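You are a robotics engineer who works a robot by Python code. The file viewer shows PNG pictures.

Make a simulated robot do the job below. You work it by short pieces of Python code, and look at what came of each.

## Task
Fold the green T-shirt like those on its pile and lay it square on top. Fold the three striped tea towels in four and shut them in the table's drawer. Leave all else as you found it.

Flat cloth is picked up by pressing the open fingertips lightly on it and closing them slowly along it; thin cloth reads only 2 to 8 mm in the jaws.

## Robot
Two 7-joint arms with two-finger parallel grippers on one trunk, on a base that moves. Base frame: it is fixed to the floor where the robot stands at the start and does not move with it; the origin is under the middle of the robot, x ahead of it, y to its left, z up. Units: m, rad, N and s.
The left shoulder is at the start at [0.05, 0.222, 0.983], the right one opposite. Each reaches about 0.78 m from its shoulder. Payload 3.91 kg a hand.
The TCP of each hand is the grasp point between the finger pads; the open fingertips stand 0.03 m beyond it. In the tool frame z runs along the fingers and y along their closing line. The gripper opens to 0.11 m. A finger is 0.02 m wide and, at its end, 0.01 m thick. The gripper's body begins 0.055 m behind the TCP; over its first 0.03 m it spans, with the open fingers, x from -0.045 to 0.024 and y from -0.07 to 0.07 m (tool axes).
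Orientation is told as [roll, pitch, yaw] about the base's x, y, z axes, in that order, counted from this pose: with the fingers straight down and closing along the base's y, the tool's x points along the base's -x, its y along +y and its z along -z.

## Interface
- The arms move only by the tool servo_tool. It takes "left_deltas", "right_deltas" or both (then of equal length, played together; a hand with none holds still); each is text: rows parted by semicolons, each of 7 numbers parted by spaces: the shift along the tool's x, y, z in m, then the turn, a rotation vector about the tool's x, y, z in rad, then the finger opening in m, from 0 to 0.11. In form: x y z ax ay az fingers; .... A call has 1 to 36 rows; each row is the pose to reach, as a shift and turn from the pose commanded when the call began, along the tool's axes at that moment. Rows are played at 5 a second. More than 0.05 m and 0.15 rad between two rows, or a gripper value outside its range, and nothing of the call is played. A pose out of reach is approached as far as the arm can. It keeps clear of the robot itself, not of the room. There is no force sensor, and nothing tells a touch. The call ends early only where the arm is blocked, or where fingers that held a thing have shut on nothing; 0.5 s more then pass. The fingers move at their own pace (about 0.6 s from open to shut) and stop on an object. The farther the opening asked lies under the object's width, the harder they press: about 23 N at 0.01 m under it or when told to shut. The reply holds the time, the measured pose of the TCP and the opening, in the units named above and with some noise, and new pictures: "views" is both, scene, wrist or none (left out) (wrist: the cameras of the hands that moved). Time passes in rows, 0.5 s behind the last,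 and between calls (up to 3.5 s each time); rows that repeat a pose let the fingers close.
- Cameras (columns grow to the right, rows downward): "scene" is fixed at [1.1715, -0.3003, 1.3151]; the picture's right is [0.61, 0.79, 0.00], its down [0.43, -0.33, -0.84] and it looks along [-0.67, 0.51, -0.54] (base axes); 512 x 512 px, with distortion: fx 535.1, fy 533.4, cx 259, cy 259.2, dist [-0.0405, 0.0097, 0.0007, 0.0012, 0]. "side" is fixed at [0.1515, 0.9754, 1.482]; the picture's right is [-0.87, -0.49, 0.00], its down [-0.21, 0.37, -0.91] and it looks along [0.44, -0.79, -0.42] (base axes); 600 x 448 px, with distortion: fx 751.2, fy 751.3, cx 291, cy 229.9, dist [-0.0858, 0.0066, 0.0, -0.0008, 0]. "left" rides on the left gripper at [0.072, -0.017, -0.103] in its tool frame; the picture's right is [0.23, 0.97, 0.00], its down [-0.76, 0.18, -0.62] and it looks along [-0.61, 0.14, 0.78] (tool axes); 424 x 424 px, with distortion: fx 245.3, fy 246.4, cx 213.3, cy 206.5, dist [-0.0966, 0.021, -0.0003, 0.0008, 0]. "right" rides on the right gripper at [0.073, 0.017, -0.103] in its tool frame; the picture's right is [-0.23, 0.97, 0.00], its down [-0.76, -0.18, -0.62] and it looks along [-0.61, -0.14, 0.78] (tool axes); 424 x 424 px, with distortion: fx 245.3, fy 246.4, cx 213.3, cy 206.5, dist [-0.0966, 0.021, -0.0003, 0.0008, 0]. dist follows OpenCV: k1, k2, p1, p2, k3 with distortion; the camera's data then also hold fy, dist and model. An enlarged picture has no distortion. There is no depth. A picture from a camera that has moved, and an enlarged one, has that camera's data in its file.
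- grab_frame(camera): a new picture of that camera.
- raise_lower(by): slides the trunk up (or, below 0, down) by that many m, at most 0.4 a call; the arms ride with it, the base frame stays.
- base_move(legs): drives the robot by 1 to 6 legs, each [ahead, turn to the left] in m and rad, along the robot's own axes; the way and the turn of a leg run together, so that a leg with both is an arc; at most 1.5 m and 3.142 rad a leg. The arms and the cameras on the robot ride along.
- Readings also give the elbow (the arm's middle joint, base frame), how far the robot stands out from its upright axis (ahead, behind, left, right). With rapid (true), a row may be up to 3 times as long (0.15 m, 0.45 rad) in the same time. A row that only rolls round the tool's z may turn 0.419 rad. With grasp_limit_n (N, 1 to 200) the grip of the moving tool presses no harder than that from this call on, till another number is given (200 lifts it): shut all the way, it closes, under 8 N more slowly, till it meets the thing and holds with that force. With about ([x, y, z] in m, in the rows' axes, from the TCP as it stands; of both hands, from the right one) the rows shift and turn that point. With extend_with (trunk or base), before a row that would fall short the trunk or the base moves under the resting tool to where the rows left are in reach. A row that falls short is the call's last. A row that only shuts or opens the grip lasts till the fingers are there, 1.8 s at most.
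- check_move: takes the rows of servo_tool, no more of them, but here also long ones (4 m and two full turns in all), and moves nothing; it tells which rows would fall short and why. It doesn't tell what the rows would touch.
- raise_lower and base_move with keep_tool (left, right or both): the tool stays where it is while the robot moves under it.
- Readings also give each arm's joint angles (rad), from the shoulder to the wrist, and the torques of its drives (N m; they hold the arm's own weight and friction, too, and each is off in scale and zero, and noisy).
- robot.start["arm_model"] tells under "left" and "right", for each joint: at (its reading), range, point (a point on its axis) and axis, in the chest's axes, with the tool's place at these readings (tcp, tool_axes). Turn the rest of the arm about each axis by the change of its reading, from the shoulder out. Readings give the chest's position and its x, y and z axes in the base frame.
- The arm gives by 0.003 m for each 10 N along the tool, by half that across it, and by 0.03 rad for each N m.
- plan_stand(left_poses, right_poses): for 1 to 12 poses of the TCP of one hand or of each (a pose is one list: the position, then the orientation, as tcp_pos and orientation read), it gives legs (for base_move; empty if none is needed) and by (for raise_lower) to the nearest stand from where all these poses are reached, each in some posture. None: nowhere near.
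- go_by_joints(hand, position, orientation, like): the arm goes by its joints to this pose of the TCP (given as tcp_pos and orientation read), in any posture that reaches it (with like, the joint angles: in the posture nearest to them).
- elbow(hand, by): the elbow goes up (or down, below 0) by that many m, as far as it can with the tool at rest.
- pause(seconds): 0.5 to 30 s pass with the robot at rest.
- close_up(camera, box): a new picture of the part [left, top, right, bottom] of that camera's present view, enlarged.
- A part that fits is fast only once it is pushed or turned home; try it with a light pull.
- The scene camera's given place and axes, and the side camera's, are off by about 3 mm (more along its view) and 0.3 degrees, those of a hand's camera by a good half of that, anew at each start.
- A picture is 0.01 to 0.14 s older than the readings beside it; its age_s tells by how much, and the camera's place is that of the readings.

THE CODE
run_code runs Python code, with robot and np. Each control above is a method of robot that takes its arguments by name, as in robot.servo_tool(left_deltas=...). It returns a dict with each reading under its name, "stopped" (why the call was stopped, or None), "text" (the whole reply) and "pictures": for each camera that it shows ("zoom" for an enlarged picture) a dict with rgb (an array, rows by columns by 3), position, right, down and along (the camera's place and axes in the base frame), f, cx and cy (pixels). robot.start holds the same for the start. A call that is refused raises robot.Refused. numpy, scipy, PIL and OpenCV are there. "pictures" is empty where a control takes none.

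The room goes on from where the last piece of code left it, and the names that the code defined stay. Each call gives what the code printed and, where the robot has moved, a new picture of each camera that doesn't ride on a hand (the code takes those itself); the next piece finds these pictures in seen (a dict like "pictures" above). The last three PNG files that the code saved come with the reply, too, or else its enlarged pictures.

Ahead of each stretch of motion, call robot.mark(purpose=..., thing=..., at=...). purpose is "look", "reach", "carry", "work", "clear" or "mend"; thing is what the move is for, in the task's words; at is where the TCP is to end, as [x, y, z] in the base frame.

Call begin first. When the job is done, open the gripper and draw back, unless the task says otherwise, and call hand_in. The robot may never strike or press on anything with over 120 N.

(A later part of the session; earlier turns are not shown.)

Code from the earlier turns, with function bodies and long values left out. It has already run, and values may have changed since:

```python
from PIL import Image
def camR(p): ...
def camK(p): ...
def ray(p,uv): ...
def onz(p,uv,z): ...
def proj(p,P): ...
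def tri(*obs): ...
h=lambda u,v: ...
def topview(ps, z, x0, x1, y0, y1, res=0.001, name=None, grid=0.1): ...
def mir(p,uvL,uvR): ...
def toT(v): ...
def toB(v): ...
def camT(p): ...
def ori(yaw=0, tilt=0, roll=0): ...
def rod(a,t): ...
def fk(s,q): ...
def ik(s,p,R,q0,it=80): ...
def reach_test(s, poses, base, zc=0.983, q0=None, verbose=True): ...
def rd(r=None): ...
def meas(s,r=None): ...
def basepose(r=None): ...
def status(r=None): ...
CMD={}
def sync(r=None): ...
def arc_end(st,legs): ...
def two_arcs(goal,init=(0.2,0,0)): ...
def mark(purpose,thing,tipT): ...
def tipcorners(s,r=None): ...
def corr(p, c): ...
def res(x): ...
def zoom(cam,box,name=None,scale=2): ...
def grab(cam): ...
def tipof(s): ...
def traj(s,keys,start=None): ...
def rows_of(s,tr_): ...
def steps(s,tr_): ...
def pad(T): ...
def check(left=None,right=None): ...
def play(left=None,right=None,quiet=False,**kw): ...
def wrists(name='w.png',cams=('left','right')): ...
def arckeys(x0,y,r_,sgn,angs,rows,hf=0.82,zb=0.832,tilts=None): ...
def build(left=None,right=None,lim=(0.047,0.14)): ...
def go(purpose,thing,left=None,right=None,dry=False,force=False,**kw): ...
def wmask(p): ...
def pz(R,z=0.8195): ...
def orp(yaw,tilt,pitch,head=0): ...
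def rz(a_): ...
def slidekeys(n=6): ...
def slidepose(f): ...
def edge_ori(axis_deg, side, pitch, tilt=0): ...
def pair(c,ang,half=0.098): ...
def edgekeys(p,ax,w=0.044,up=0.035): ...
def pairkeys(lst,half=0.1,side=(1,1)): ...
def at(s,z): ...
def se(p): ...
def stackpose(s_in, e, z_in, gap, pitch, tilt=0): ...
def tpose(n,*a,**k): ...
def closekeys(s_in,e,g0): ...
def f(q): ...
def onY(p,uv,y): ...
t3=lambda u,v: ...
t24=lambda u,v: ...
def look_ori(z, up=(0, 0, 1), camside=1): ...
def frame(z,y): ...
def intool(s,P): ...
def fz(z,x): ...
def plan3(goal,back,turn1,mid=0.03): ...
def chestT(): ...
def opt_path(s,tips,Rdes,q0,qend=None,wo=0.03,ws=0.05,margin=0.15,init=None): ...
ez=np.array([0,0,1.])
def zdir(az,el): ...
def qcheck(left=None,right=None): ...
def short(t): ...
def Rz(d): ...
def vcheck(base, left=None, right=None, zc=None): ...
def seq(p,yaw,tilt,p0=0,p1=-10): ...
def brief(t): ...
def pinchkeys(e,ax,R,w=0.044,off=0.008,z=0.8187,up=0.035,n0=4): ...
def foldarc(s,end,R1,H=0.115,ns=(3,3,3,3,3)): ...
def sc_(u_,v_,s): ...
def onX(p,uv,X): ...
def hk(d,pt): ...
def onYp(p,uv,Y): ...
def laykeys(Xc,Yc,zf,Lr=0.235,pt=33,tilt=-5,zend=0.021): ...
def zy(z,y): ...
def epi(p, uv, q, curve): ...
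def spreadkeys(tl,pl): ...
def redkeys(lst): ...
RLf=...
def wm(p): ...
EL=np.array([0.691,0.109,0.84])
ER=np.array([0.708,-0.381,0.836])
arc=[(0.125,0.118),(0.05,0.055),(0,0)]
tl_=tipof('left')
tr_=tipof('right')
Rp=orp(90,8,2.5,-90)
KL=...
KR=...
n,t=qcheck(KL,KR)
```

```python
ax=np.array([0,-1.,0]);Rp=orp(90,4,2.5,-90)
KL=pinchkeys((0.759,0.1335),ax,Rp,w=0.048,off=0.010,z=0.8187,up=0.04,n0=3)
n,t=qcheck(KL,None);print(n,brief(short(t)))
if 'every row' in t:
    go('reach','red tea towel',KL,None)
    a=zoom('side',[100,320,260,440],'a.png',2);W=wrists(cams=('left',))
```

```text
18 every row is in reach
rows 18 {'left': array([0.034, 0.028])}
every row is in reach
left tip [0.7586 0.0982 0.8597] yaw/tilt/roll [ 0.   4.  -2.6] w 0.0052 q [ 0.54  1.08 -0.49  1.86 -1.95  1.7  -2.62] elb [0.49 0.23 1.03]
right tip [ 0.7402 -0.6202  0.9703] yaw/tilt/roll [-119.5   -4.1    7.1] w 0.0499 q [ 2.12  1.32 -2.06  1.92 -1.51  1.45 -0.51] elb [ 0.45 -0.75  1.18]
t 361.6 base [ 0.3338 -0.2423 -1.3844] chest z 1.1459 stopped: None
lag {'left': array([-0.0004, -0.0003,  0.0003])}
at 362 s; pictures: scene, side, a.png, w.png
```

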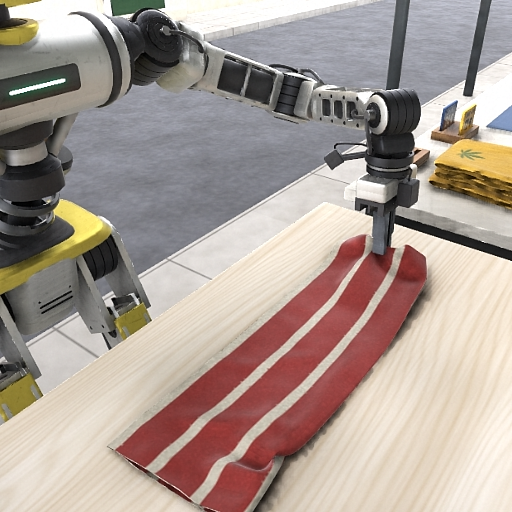

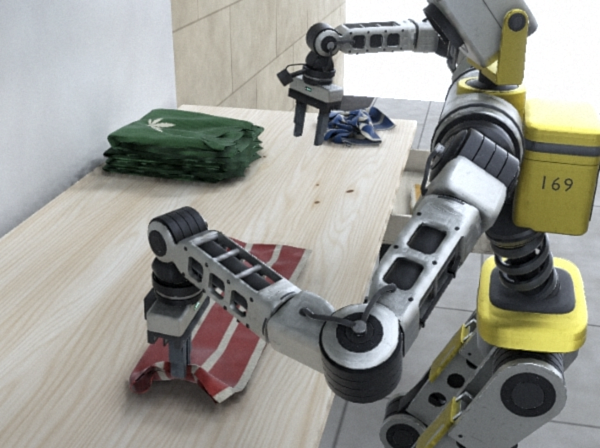

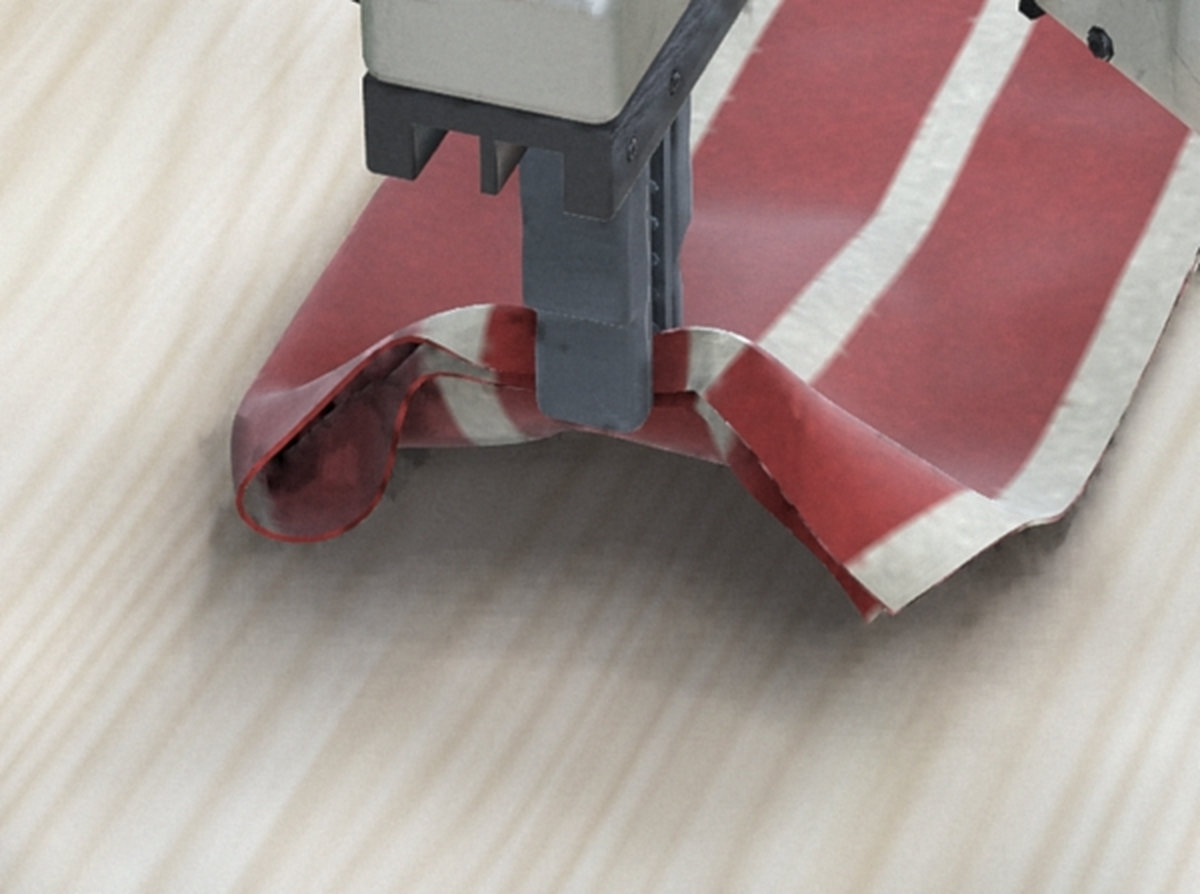

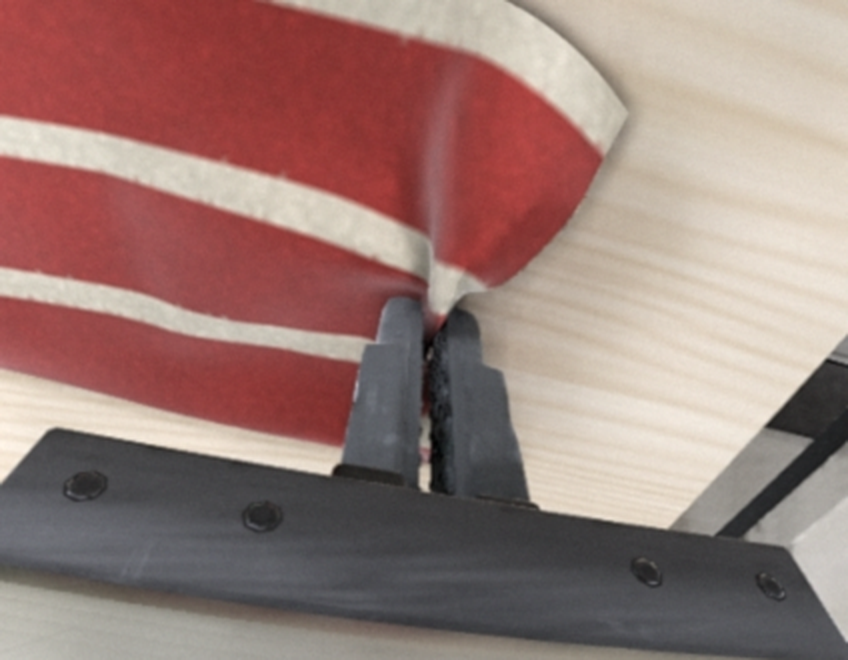

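```python
done=False
for pt,tl in [(-15,6),(-10,8),(-5,8),(0,8),(5,10),(10,10)]:
    KL=foldarc('left',(0.768,-0.362,0.834),orp(90,tl,pt,-90),H=0.17,ns=(4,4,4,3,3))
    n,t=qcheck(KL,None);print(pt,n,brief(short(t)))
    if 'every row' in t: done=True;break
if done:
    go('work','red tea towel',KL,None)
    a=zoom('side',[160,200,340,335],'a.png',2);b=zoom('scene',[70,270,370,512],'b.png',2);W=wrists(cams=('left',))
```

```text
-15 19 every row is in reach
rows 19 {'left': array([0.041, 0.025])}
every row is in reach
left tip [ 0.7675 -0.3624  0.8344] yaw/tilt/roll [-1.7  5.7 15. ] w 0.0049 q [ 1.43 -0.36 -1.78  0.92 -1.75  1.6  -1.82] elb [ 0.66 -0.15  1.1 ]
right tip [ 0.7403 -0.6202  0.9703] yaw/tilt/roll [-119.5   -4.1    7.1] w 0.0499 q [ 2.14  1.32 -2.08  1.92 -1.5   1.44 -0.51] elb [ 0.45 -0.75  1.19]
t 366.0 base [ 0.3338 -0.2423 -1.3844] chest z 1.1459 stopped: None
lag {'left': array([-0.0005, -0.0004,  0.0004])}
at 366 s; pictures: scene, side, a.png, b.png, w.png
```

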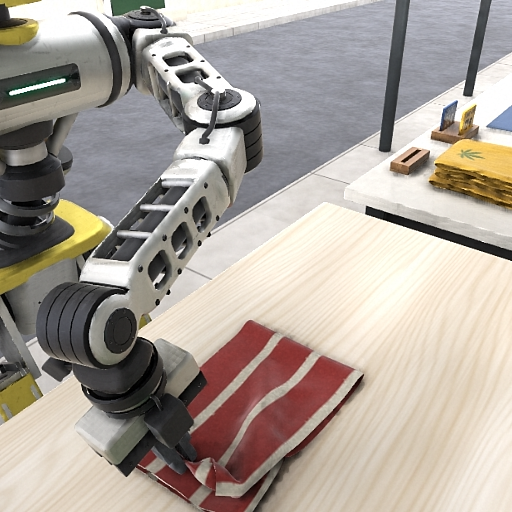

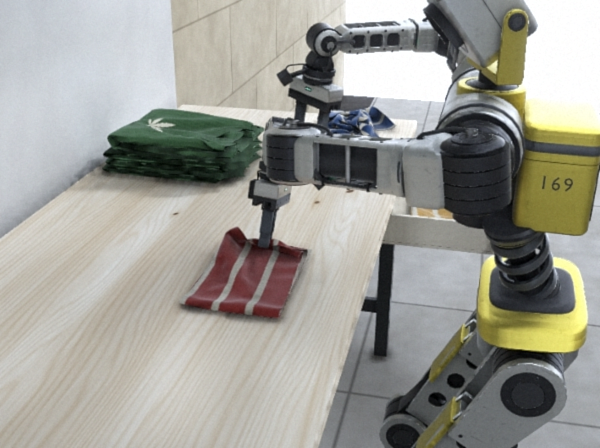

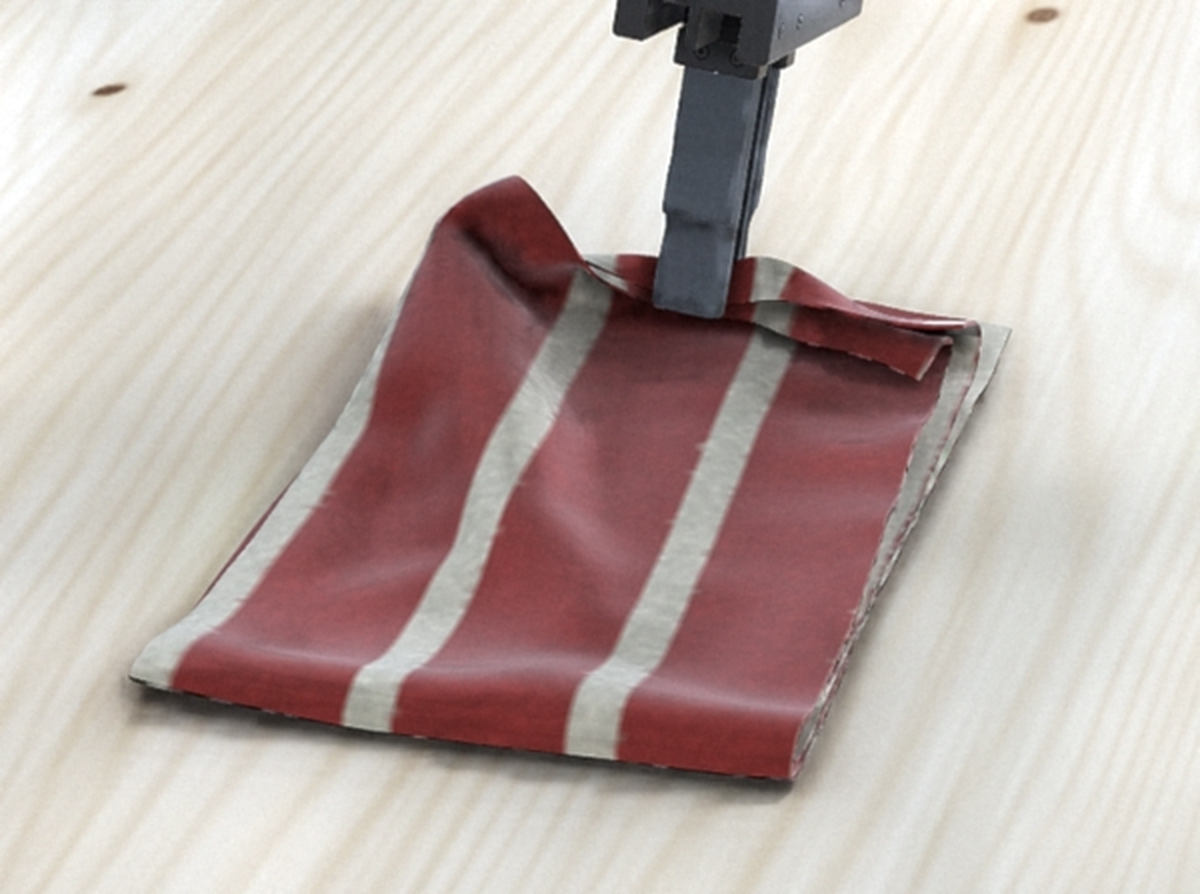

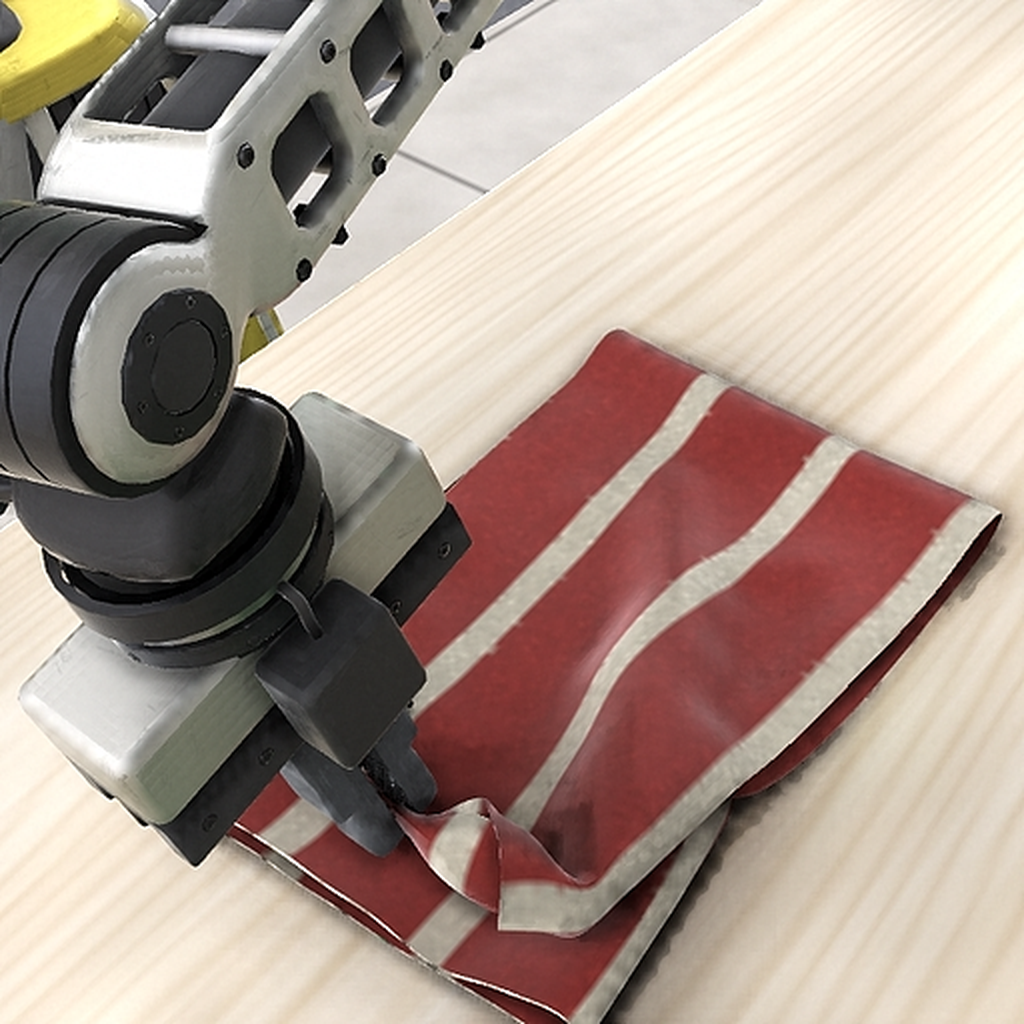

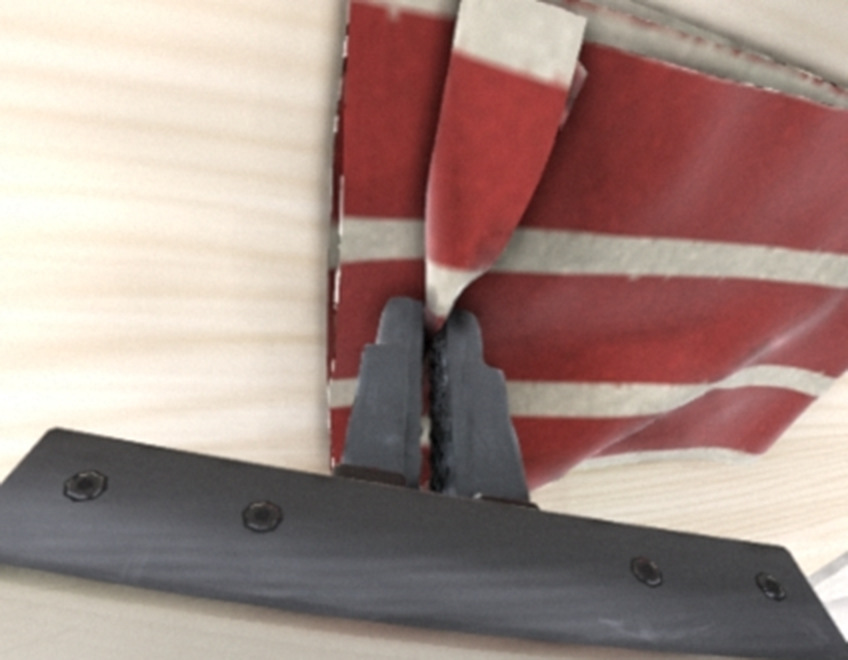

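```python
t0=tipof('left')
KL=[(2,t0+[0,-0.003,0.0],orp(90,6,-8,-90),0.04),(2,t0+[0,-0.015,-0.002],orp(90,6,0,-90),0.03),(5,t0+[0,-0.07,-0.003],orp(90,8,14,-90),0.024),(3,t0+[0,-0.07,0.05],orp(90,8,14,-90),0.03),(7,np.array([0.74,-0.16,0.99]),orp(100,8,5,-90),0.04),(4,np.array([0.72,0.02,1.02]),orp(120,8,0,-90),None)]
Rp=orp(-90,-8,4.5,-90)
KR=[(2,None,None,None),(2,None,None,None),(5,None,None,None),(3,None,None,None),(7,np.array([0.76,-0.45,0.98]),orp(-65,-4,4,-90),None),(4,np.array([0.765,-0.27,0.95]),orp(-80,-8,4.5,-90),0.05)]
n,t=qcheck(KL,KR);print(n,brief(short(t)))
if 'every row' in t:
    go('clear','red tea towel',KL[:4],None)
    a=zoom('side',[160,200,340,335],'a.png',2);b=zoom('scene',[70,270,370,512],'b.png',2);W=wrists(cams=('left',))
```

```text
26 every row is in reach
rows 12 {'left': array([0.026, 0.071])}
every row is in reach
left tip [ 0.7669 -0.4322  0.8842] yaw/tilt/roll [  1.9   8.  -14.2] w 0.0304 q [ 1.45 -0.16 -1.6   1.24 -1.79  1.26 -1.67] elb [ 0.68 -0.1   1.11]
right tip [ 0.7402 -0.6202  0.9701] yaw/tilt/roll [-119.5   -4.1    7.1] w 0.0499 q [ 2.14  1.32 -2.08  1.92 -1.5   1.44 -0.51] elb [ 0.45 -0.75  1.19]
t 368.8 base [ 0.3338 -0.2423 -1.3844] chest z 1.1459 stopped: None
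lag {'left': array([-0.0012, -0.0001,  0.0002])}
at 369 s; pictures: scene, side, a.png, b.png, w.png
```

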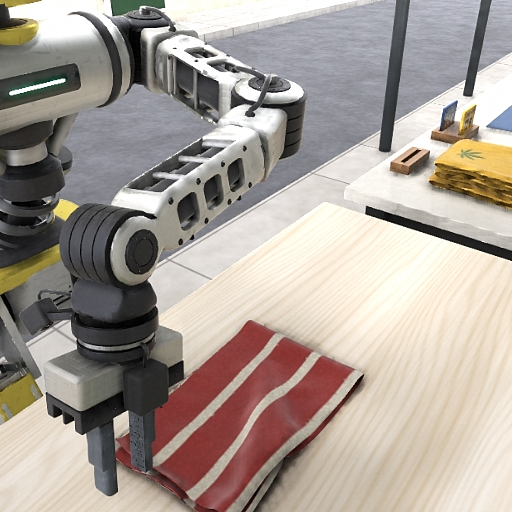

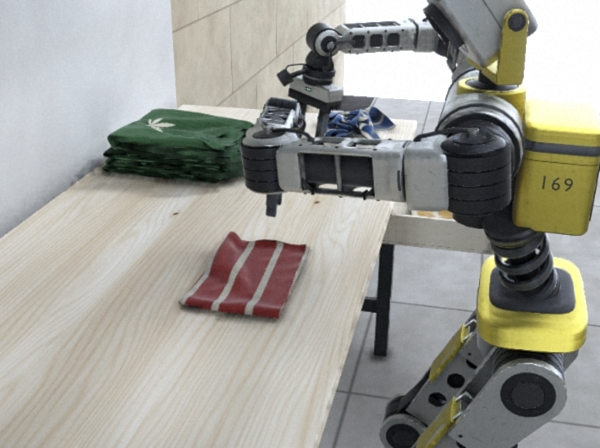

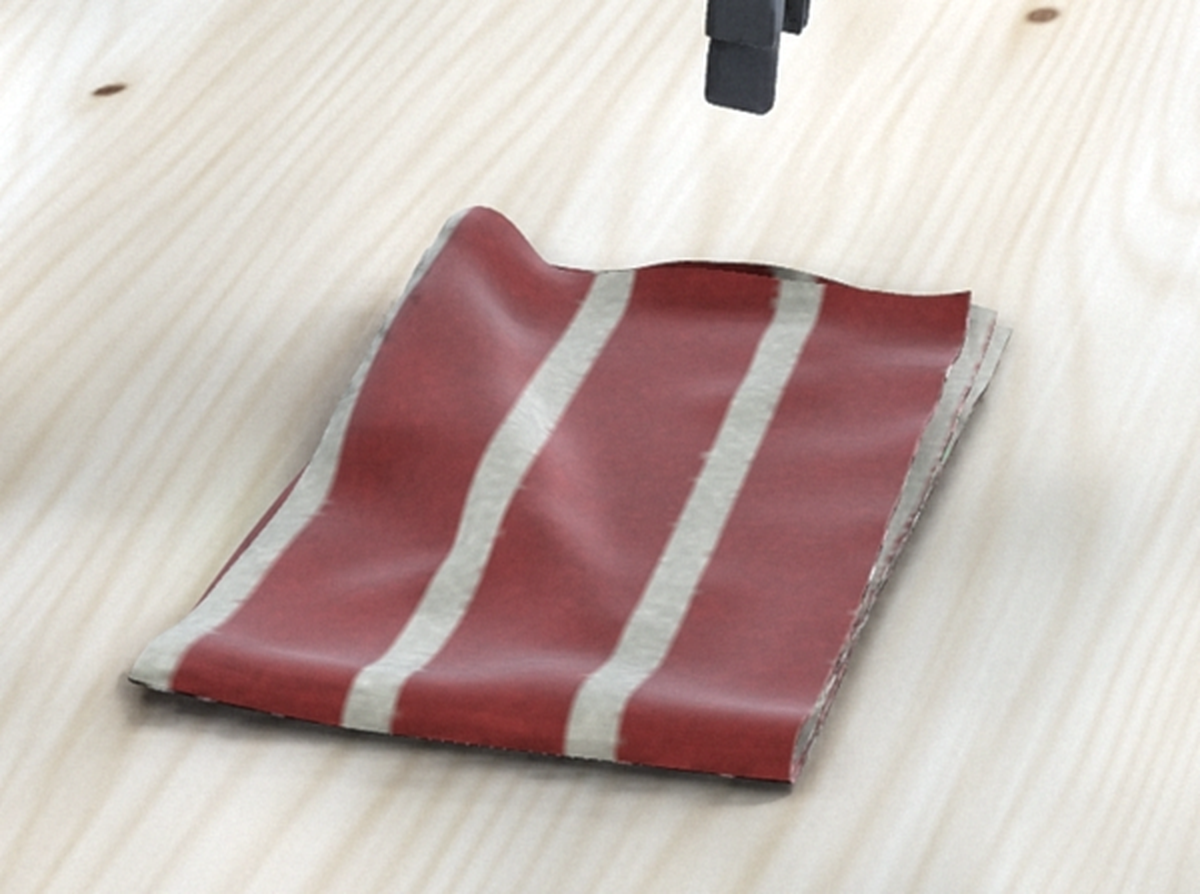

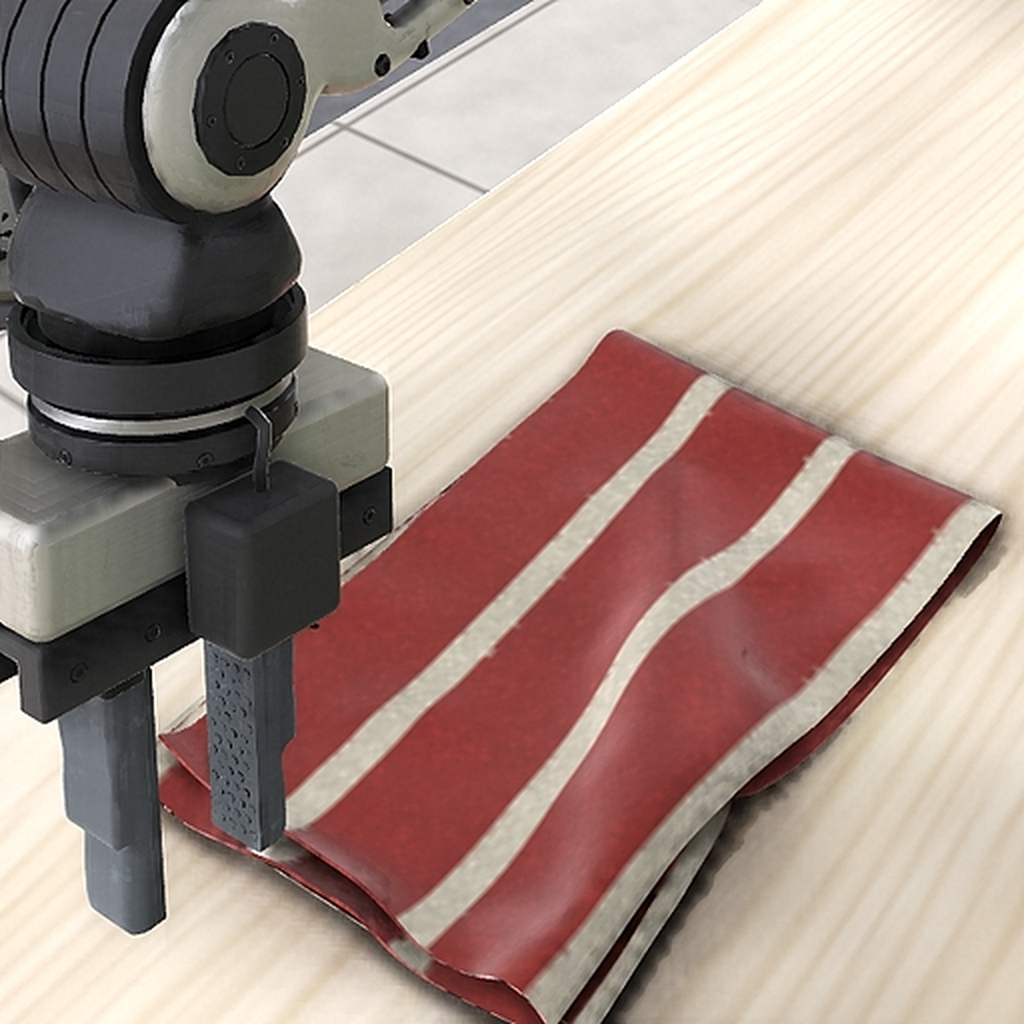

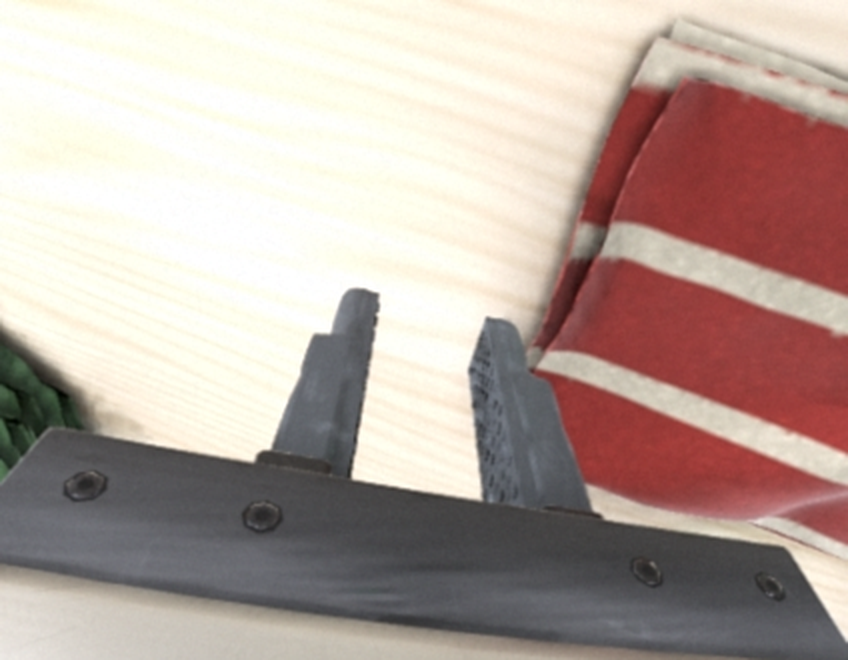

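```python
sp=[onz(a,h(*uv),0.824) for uv in [(130,680),(400,735),(620,763),(795,783)]];print(np.round(sp,4))
KL=[(6,np.array([0.75,-0.18,0.99]),orp(100,8,5,-90),0.04),(5,np.array([0.72,0.05,1.02]),orp(125,8,0,-90),None),(2,None,None,None)]
KR=[(6,np.array([0.75,-0.54,0.98]),orp(-55,-2,5,-90),None),(5,np.array([0.765,-0.25,0.95]),orp(-82,-6,4.5,-90),0.05),(2,np.array([0.768,-0.152,0.915]),orp(-90,-6,4.5,-90),0.05)]
n,t=qcheck(KL,KR);print(n,brief(short(t)))
if 'every row' in t:
    T=build(KL,KR);mark('reach','red tea towel',KR[-1][1]+[0,0,0.03]);play(**T)
    p1=wm(grab('right'));a=zoom('side',[160,200,340,335]);sc=grab('scene')
    t1=topview([p1],0.826,0.64,0.92,-0.43,-0.08,0.0005,None,0.05);t2=topview([a],0.826,0.64,0.92,-0.43,-0.08,0.0005,None,0.05);Image.fromarray(np.hstack([t1,t2])).save('b.png')
```

```text
[[ 0.8574 -0.1352  0.824 ]
 [ 0.7803 -0.1257  0.824 ]
 [ 0.722  -0.1259  0.824 ]
 [ 0.6766 -0.1272  0.824 ]]
19 every row is in reach
left tip [0.7201 0.0497 1.02  ] yaw/tilt/roll [34.9  7.7 -0.2] w 0.0403 q [ 1.72  1.22 -1.4   2.11 -1.5   1.8  -1.62] elb [0.52 0.25 1.17]
right tip [ 0.767  -0.1518  0.9146] yaw/tilt/roll [-179.5   -5.9    4.4] w 0.0499 q [ 1.82 -0.18 -1.92  1.28 -1.33  1.33  1.36] elb [ 0.66 -0.4   1.21]
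t 373.1 base [ 0.3338 -0.2423 -1.3844] chest z 1.1459 stopped: None
lag {'left': array([ 0.0001, -0.0002, -0.    ]), 'right': array([-0.001 ,  0.0002, -0.0003])}
at 373 s; pictures: scene, side, b.png
```

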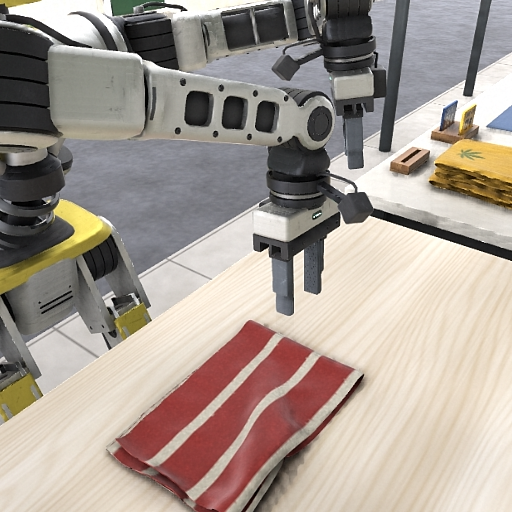

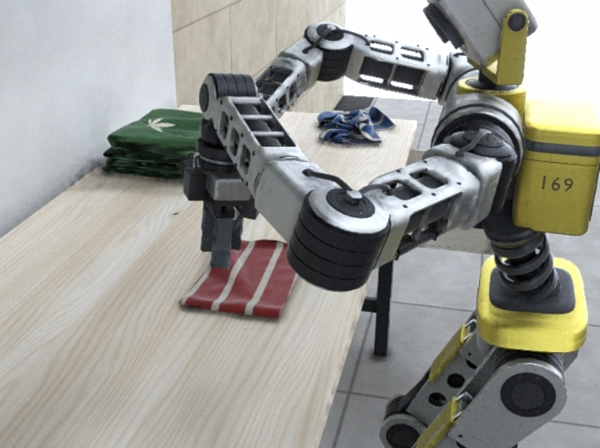

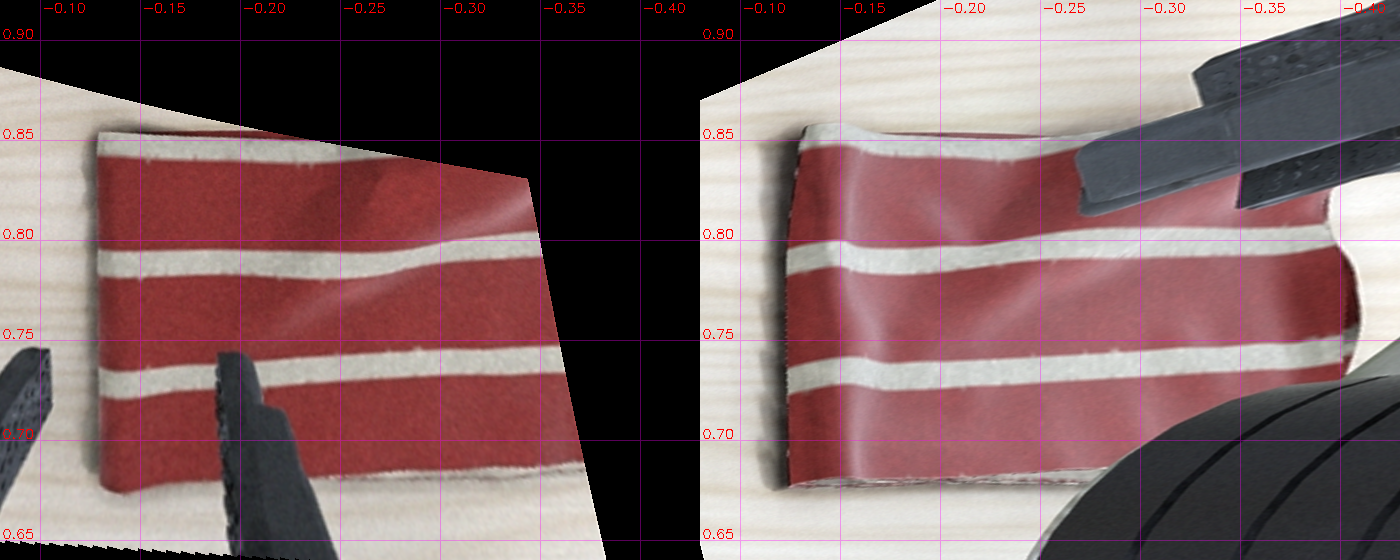

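```python
ax=np.array([0,-1.,0]);Rp=orp(-90,-5,5.0,-90)
KR=pinchkeys((0.766,-0.128),ax,Rp,w=0.043,off=0.010,z=0.8196,up=0.05,n0=3)
n,t=qcheck(None,KR);print(n,brief(short(t)))
if 'every row' in t:
    go('reach','red tea towel',None,KR)
    a=zoom('side',[160,230,320,335],'a.png',2);b=zoom('scene',[170,240,400,470],'b.png',2);W=wrists()
```

```text
18 every row is in reach
rows 18 {'right': array([0.031, 0.008])}
every row is in reach
left tip [0.7201 0.0498 1.02  ] yaw/tilt/roll [34.9  7.7 -0.2] w 0.0403 q [ 1.72  1.22 -1.4   2.11 -1.5   1.8  -1.62] elb [0.52 0.25 1.17]
right tip [ 0.766  -0.1582  0.8702] yaw/tilt/roll [-179.3   -4.7    4.9] w 0.0031 q [ 1.75 -0.2  -2.    1.26 -1.34  1.26  1.36] elb [ 0.67 -0.4   1.19]
t 377.1 base [ 0.3338 -0.2423 -1.3844] chest z 1.1449 stopped: None
lag {'right': array([ 0.0002, -0.0002, -0.0002])}
at 377 s; pictures: scene, side, a.png, b.png, w.png
```

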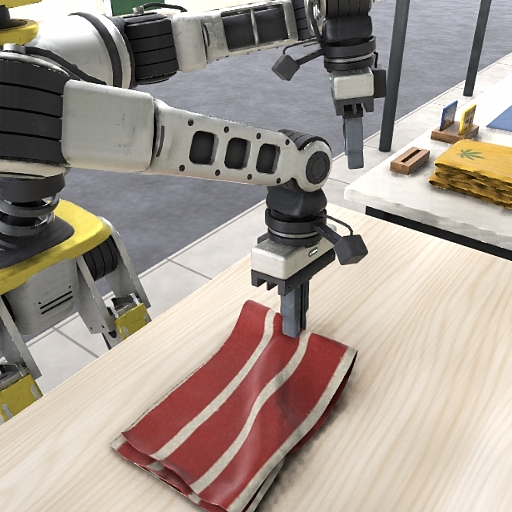

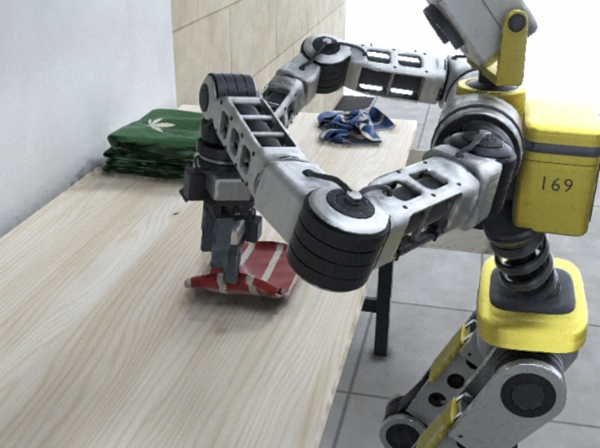

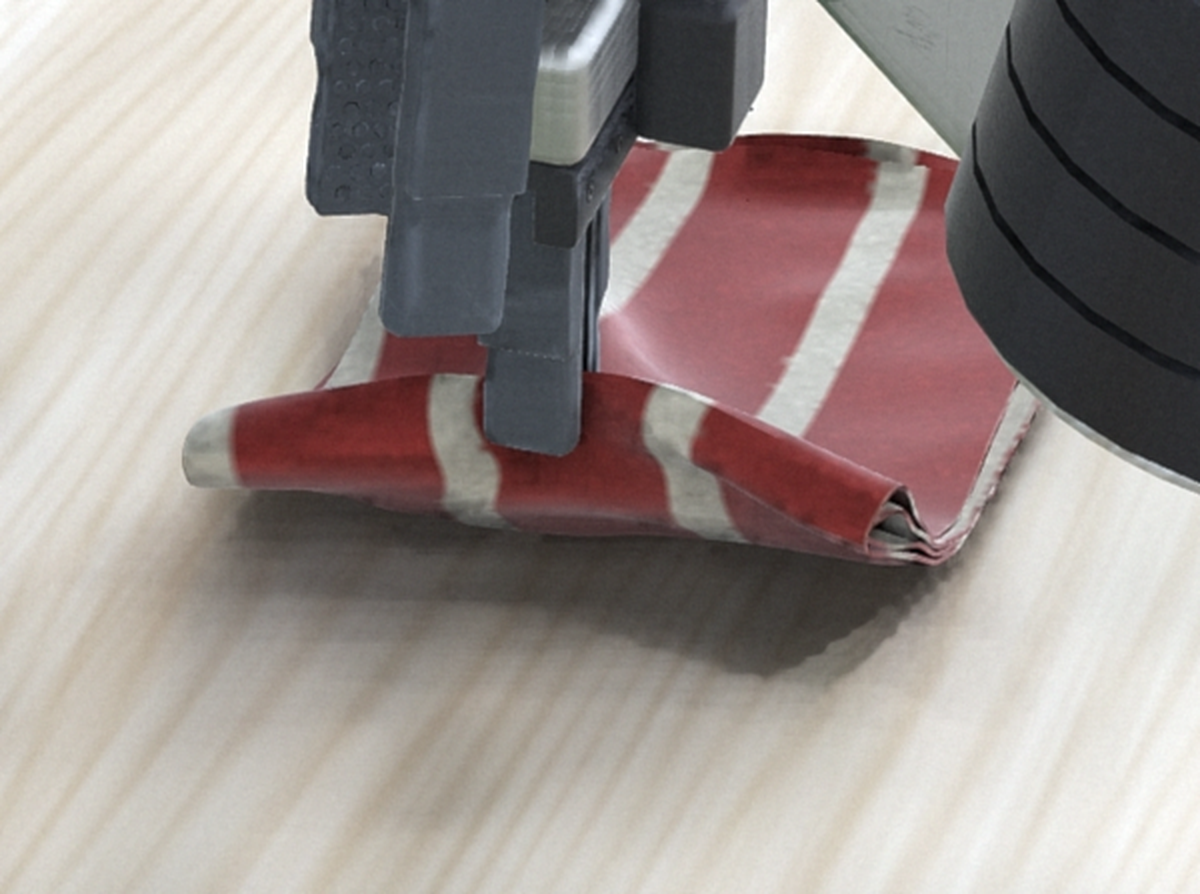

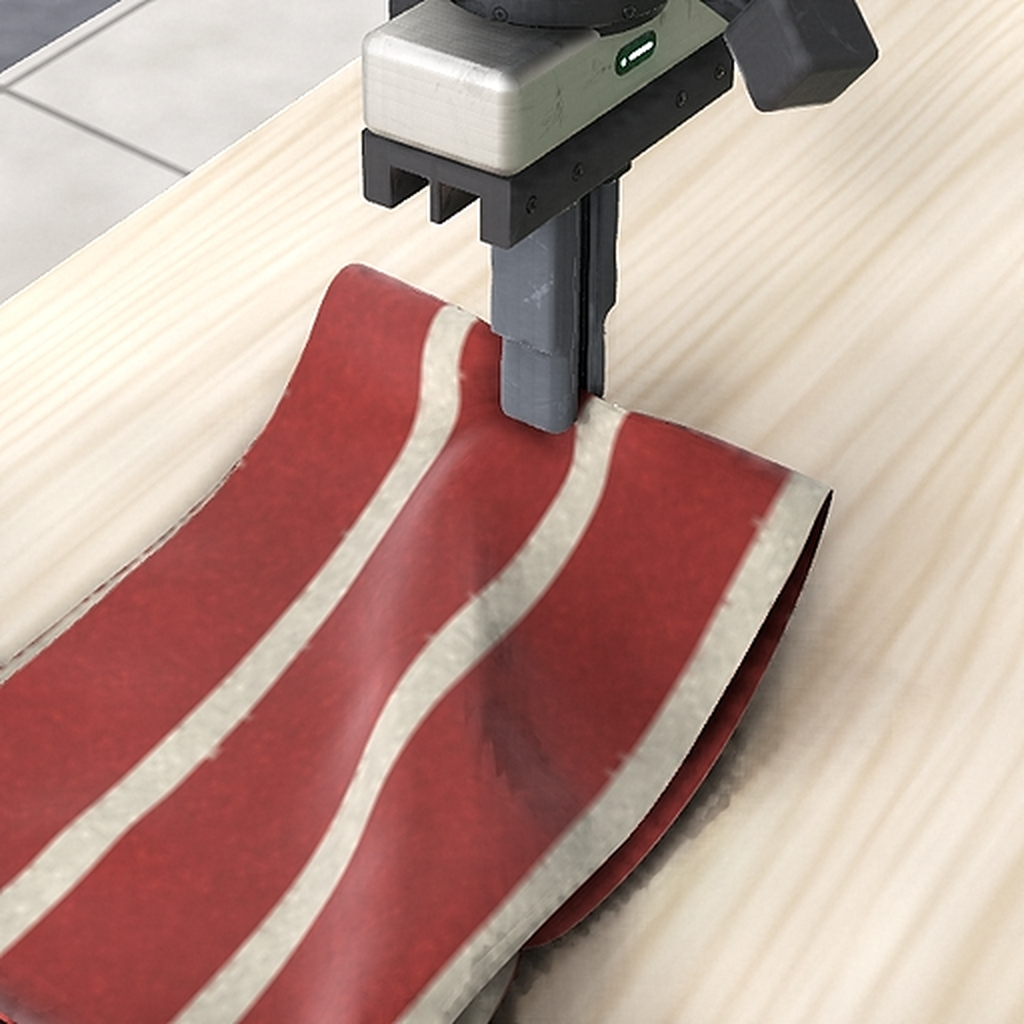

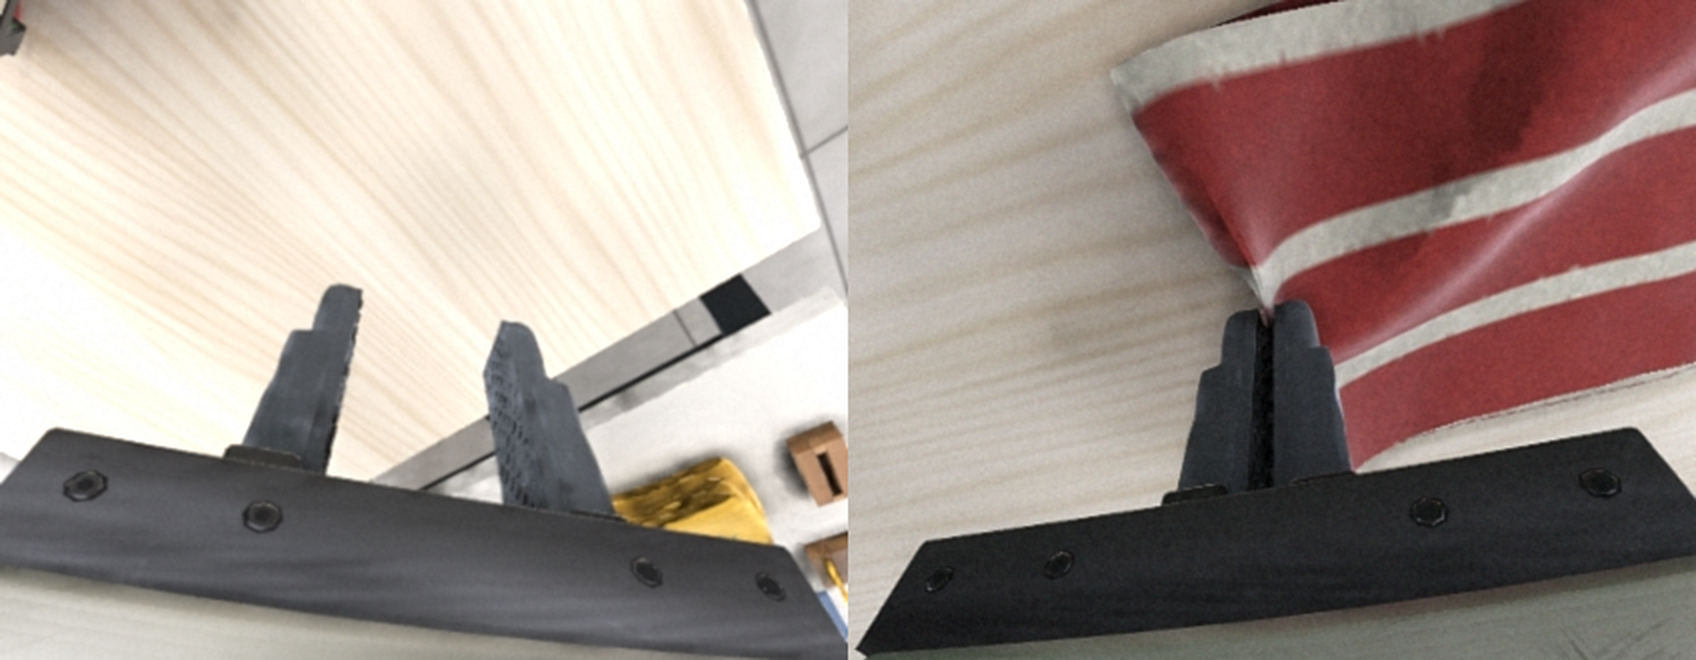

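```python
R0_=orp(-90,-3,2,-90);R1_=orp(-90,-3,6,-90)
KR=[(4,np.array([0.766,-0.181,0.843]),R0_,None),(1,np.array([0.766,-0.176,0.843]),None,0.034),(3,np.array([0.766,-0.174,0.8228]),R1_,0.034),(3,np.array([0.766,-0.184,0.8232]),None,0.013),(1,np.array([0.766,-0.188,0.8235]),None,0.0),(1,None,None,0.0),(3,np.array([0.766,-0.195,0.875]),None,None)]
n,t=qcheck(None,KR);print(n,brief(short(t)))
if 'every row' in t:
    go('mend','red tea towel',None,KR)
    a=zoom('side',[160,230,320,335],'a.png',2);W=wrists(cams=('right',))
```

```text
16 every row is in reach
rows 16 {'right': array([0.025, 0.028])}
every row is in reach
left tip [0.72   0.0498 1.02  ] yaw/tilt/roll [34.9  7.7 -0.2] w 0.0403 q [ 1.72  1.22 -1.4   2.11 -1.5   1.8  -1.62] elb [0.52 0.25 1.17]
right tip [ 0.7651 -0.1952  0.8747] yaw/tilt/roll [-179.7   -3.2    6.1] w 0.0083 q [ 1.78 -0.09 -2.01  1.37 -1.34  1.27  1.35] elb [ 0.67 -0.43  1.2 ]
t 380.7 base [ 0.3338 -0.2423 -1.3844] chest z 1.1449 stopped: None
lag {'right': array([-0.001 , -0.0002, -0.0003])}
at 381 s; pictures: scene, side, a.png, w.png
```

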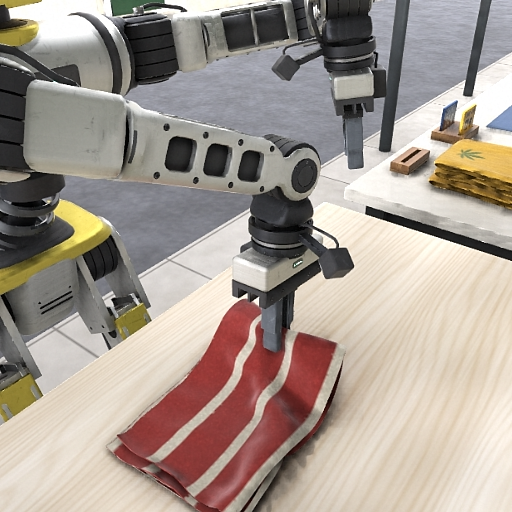

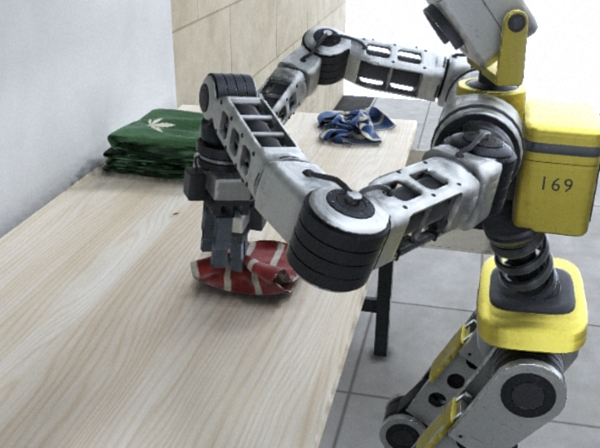

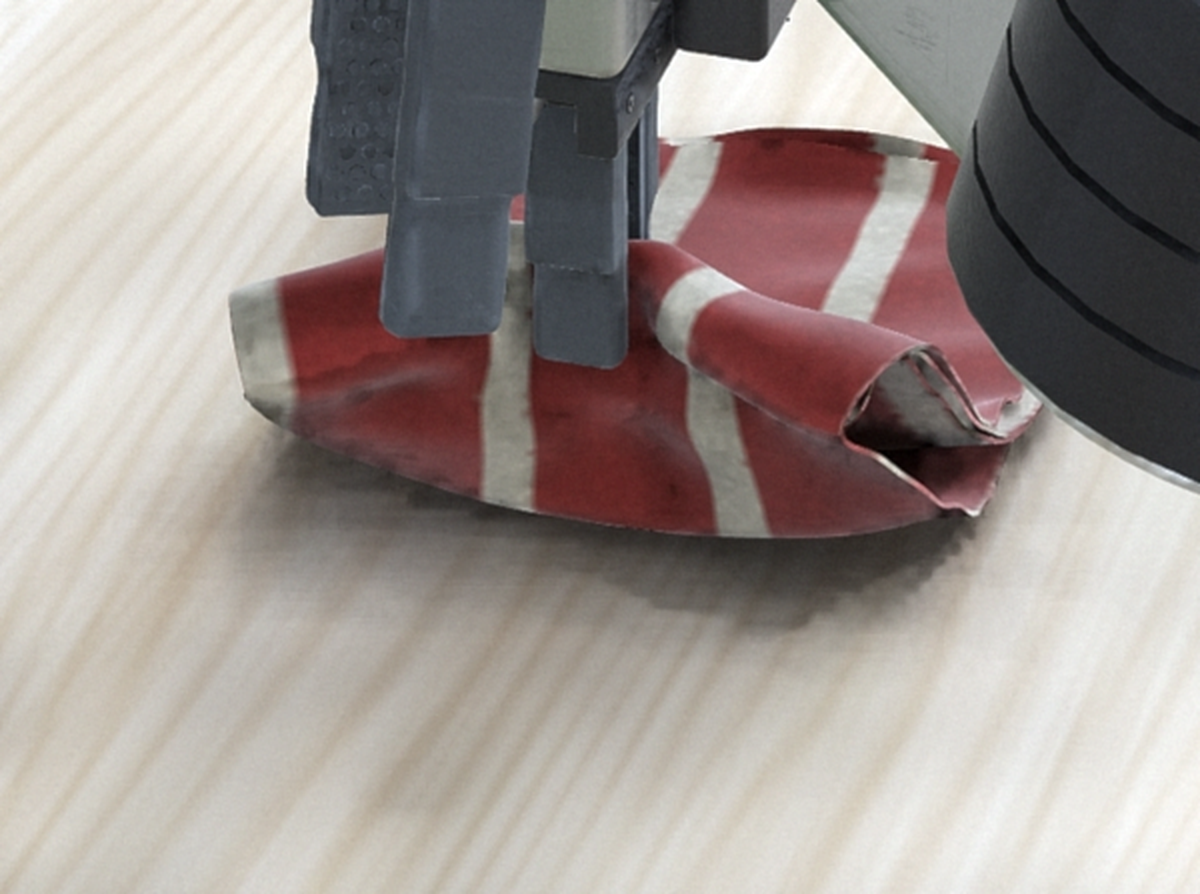

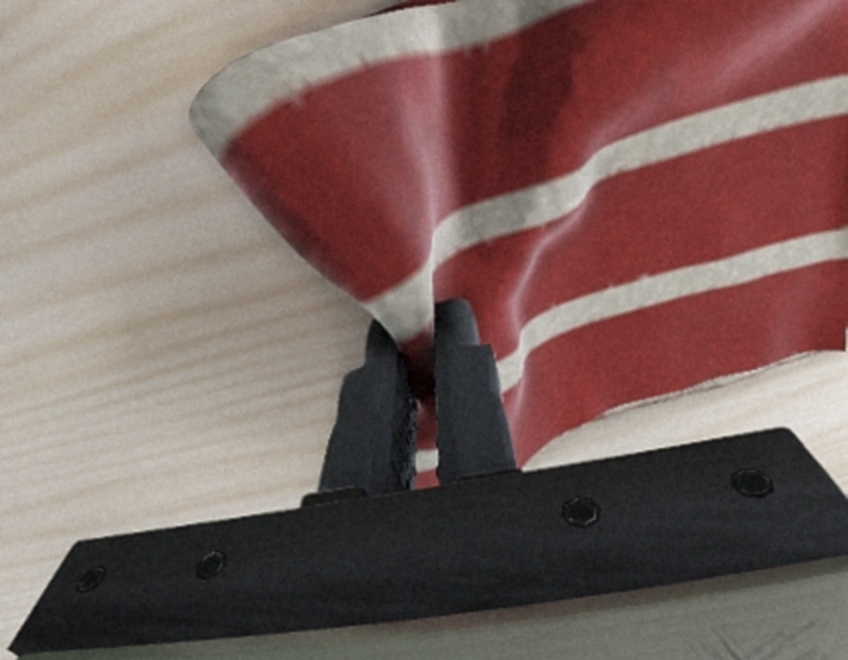

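```python
def laykeys2(Xc,Yc,zf,Lr=0.235,p0=25,p1=4,tilt=-4,zend=0.014):
    K=[]
    for n,ang in [(3,8),(3,30),(3,55),(3,78),(2,90)]:
        a_=np.radians(ang);rr=Lr*(1-0.05*np.sin(2*a_))
        K.append((n,np.array([Xc,Yc+rr*np.sin(a_),zf+max(zend,rr*np.cos(a_)+0.004)]),orp(-90,tilt*min(1,ang/50),p0+(p1-p0)*(ang/90)**2,-90),None))
    return K
done=False
for tl,xx in [(-10,0.74),(-18,0.76),(-25,0.78)]:
    KR=[(4,np.array([0.766,-0.275,0.99]),orp(-90,-3,6,-90),None),(4,np.array([0.775,-0.40,1.085]),orp(-90,tl*0.7,8,-90),None),(5,np.array([xx,-0.66,1.10]),orp(-90,tl,14,-90),None),(5,np.array([xx-0.15,-0.92,1.09]),orp(-90,tl*0.5,24,-90),None),(6,np.array([0.436,-1.03,1.015]),orp(-90,0,25,-90),None)]
    n,t=qcheck(None,KR+laykeys2(0.436,-1.07,0.712));print(n,brief(short(t)))
    if 'every row' in t: done=True;break
if done:
    go('carry','red tea towel',None,KR[:2])
    a=zoom('side',[200,70,360,260],'a.png',2);b=zoom('scene',[0,180,330,512],'b.png',2)
```

```text
41 every row is in reach
rows 9 {'right': array([0.046, 0.019])}
every row is in reach
left tip [0.72   0.05   1.0198] yaw/tilt/roll [34.9  7.7 -0.2] w 0.0403 q [ 1.71  1.22 -1.4   2.11 -1.5   1.8  -1.62] elb [0.52 0.25 1.17]
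right tip [ 0.7746 -0.4     1.0848] yaw/tilt/roll [-179.2   -6.9    8. ] w 0.0083 q [ 2.21  0.55 -1.88  1.72 -1.21  1.6   1.04] elb [ 0.59 -0.61  1.3 ]
t 383.1 base [ 0.3338 -0.2423 -1.3844] chest z 1.1463 stopped: None
lag {'right': array([-0.0004,  0.    , -0.0002])}
at 384 s; pictures: scene, side, a.png, b.png
```

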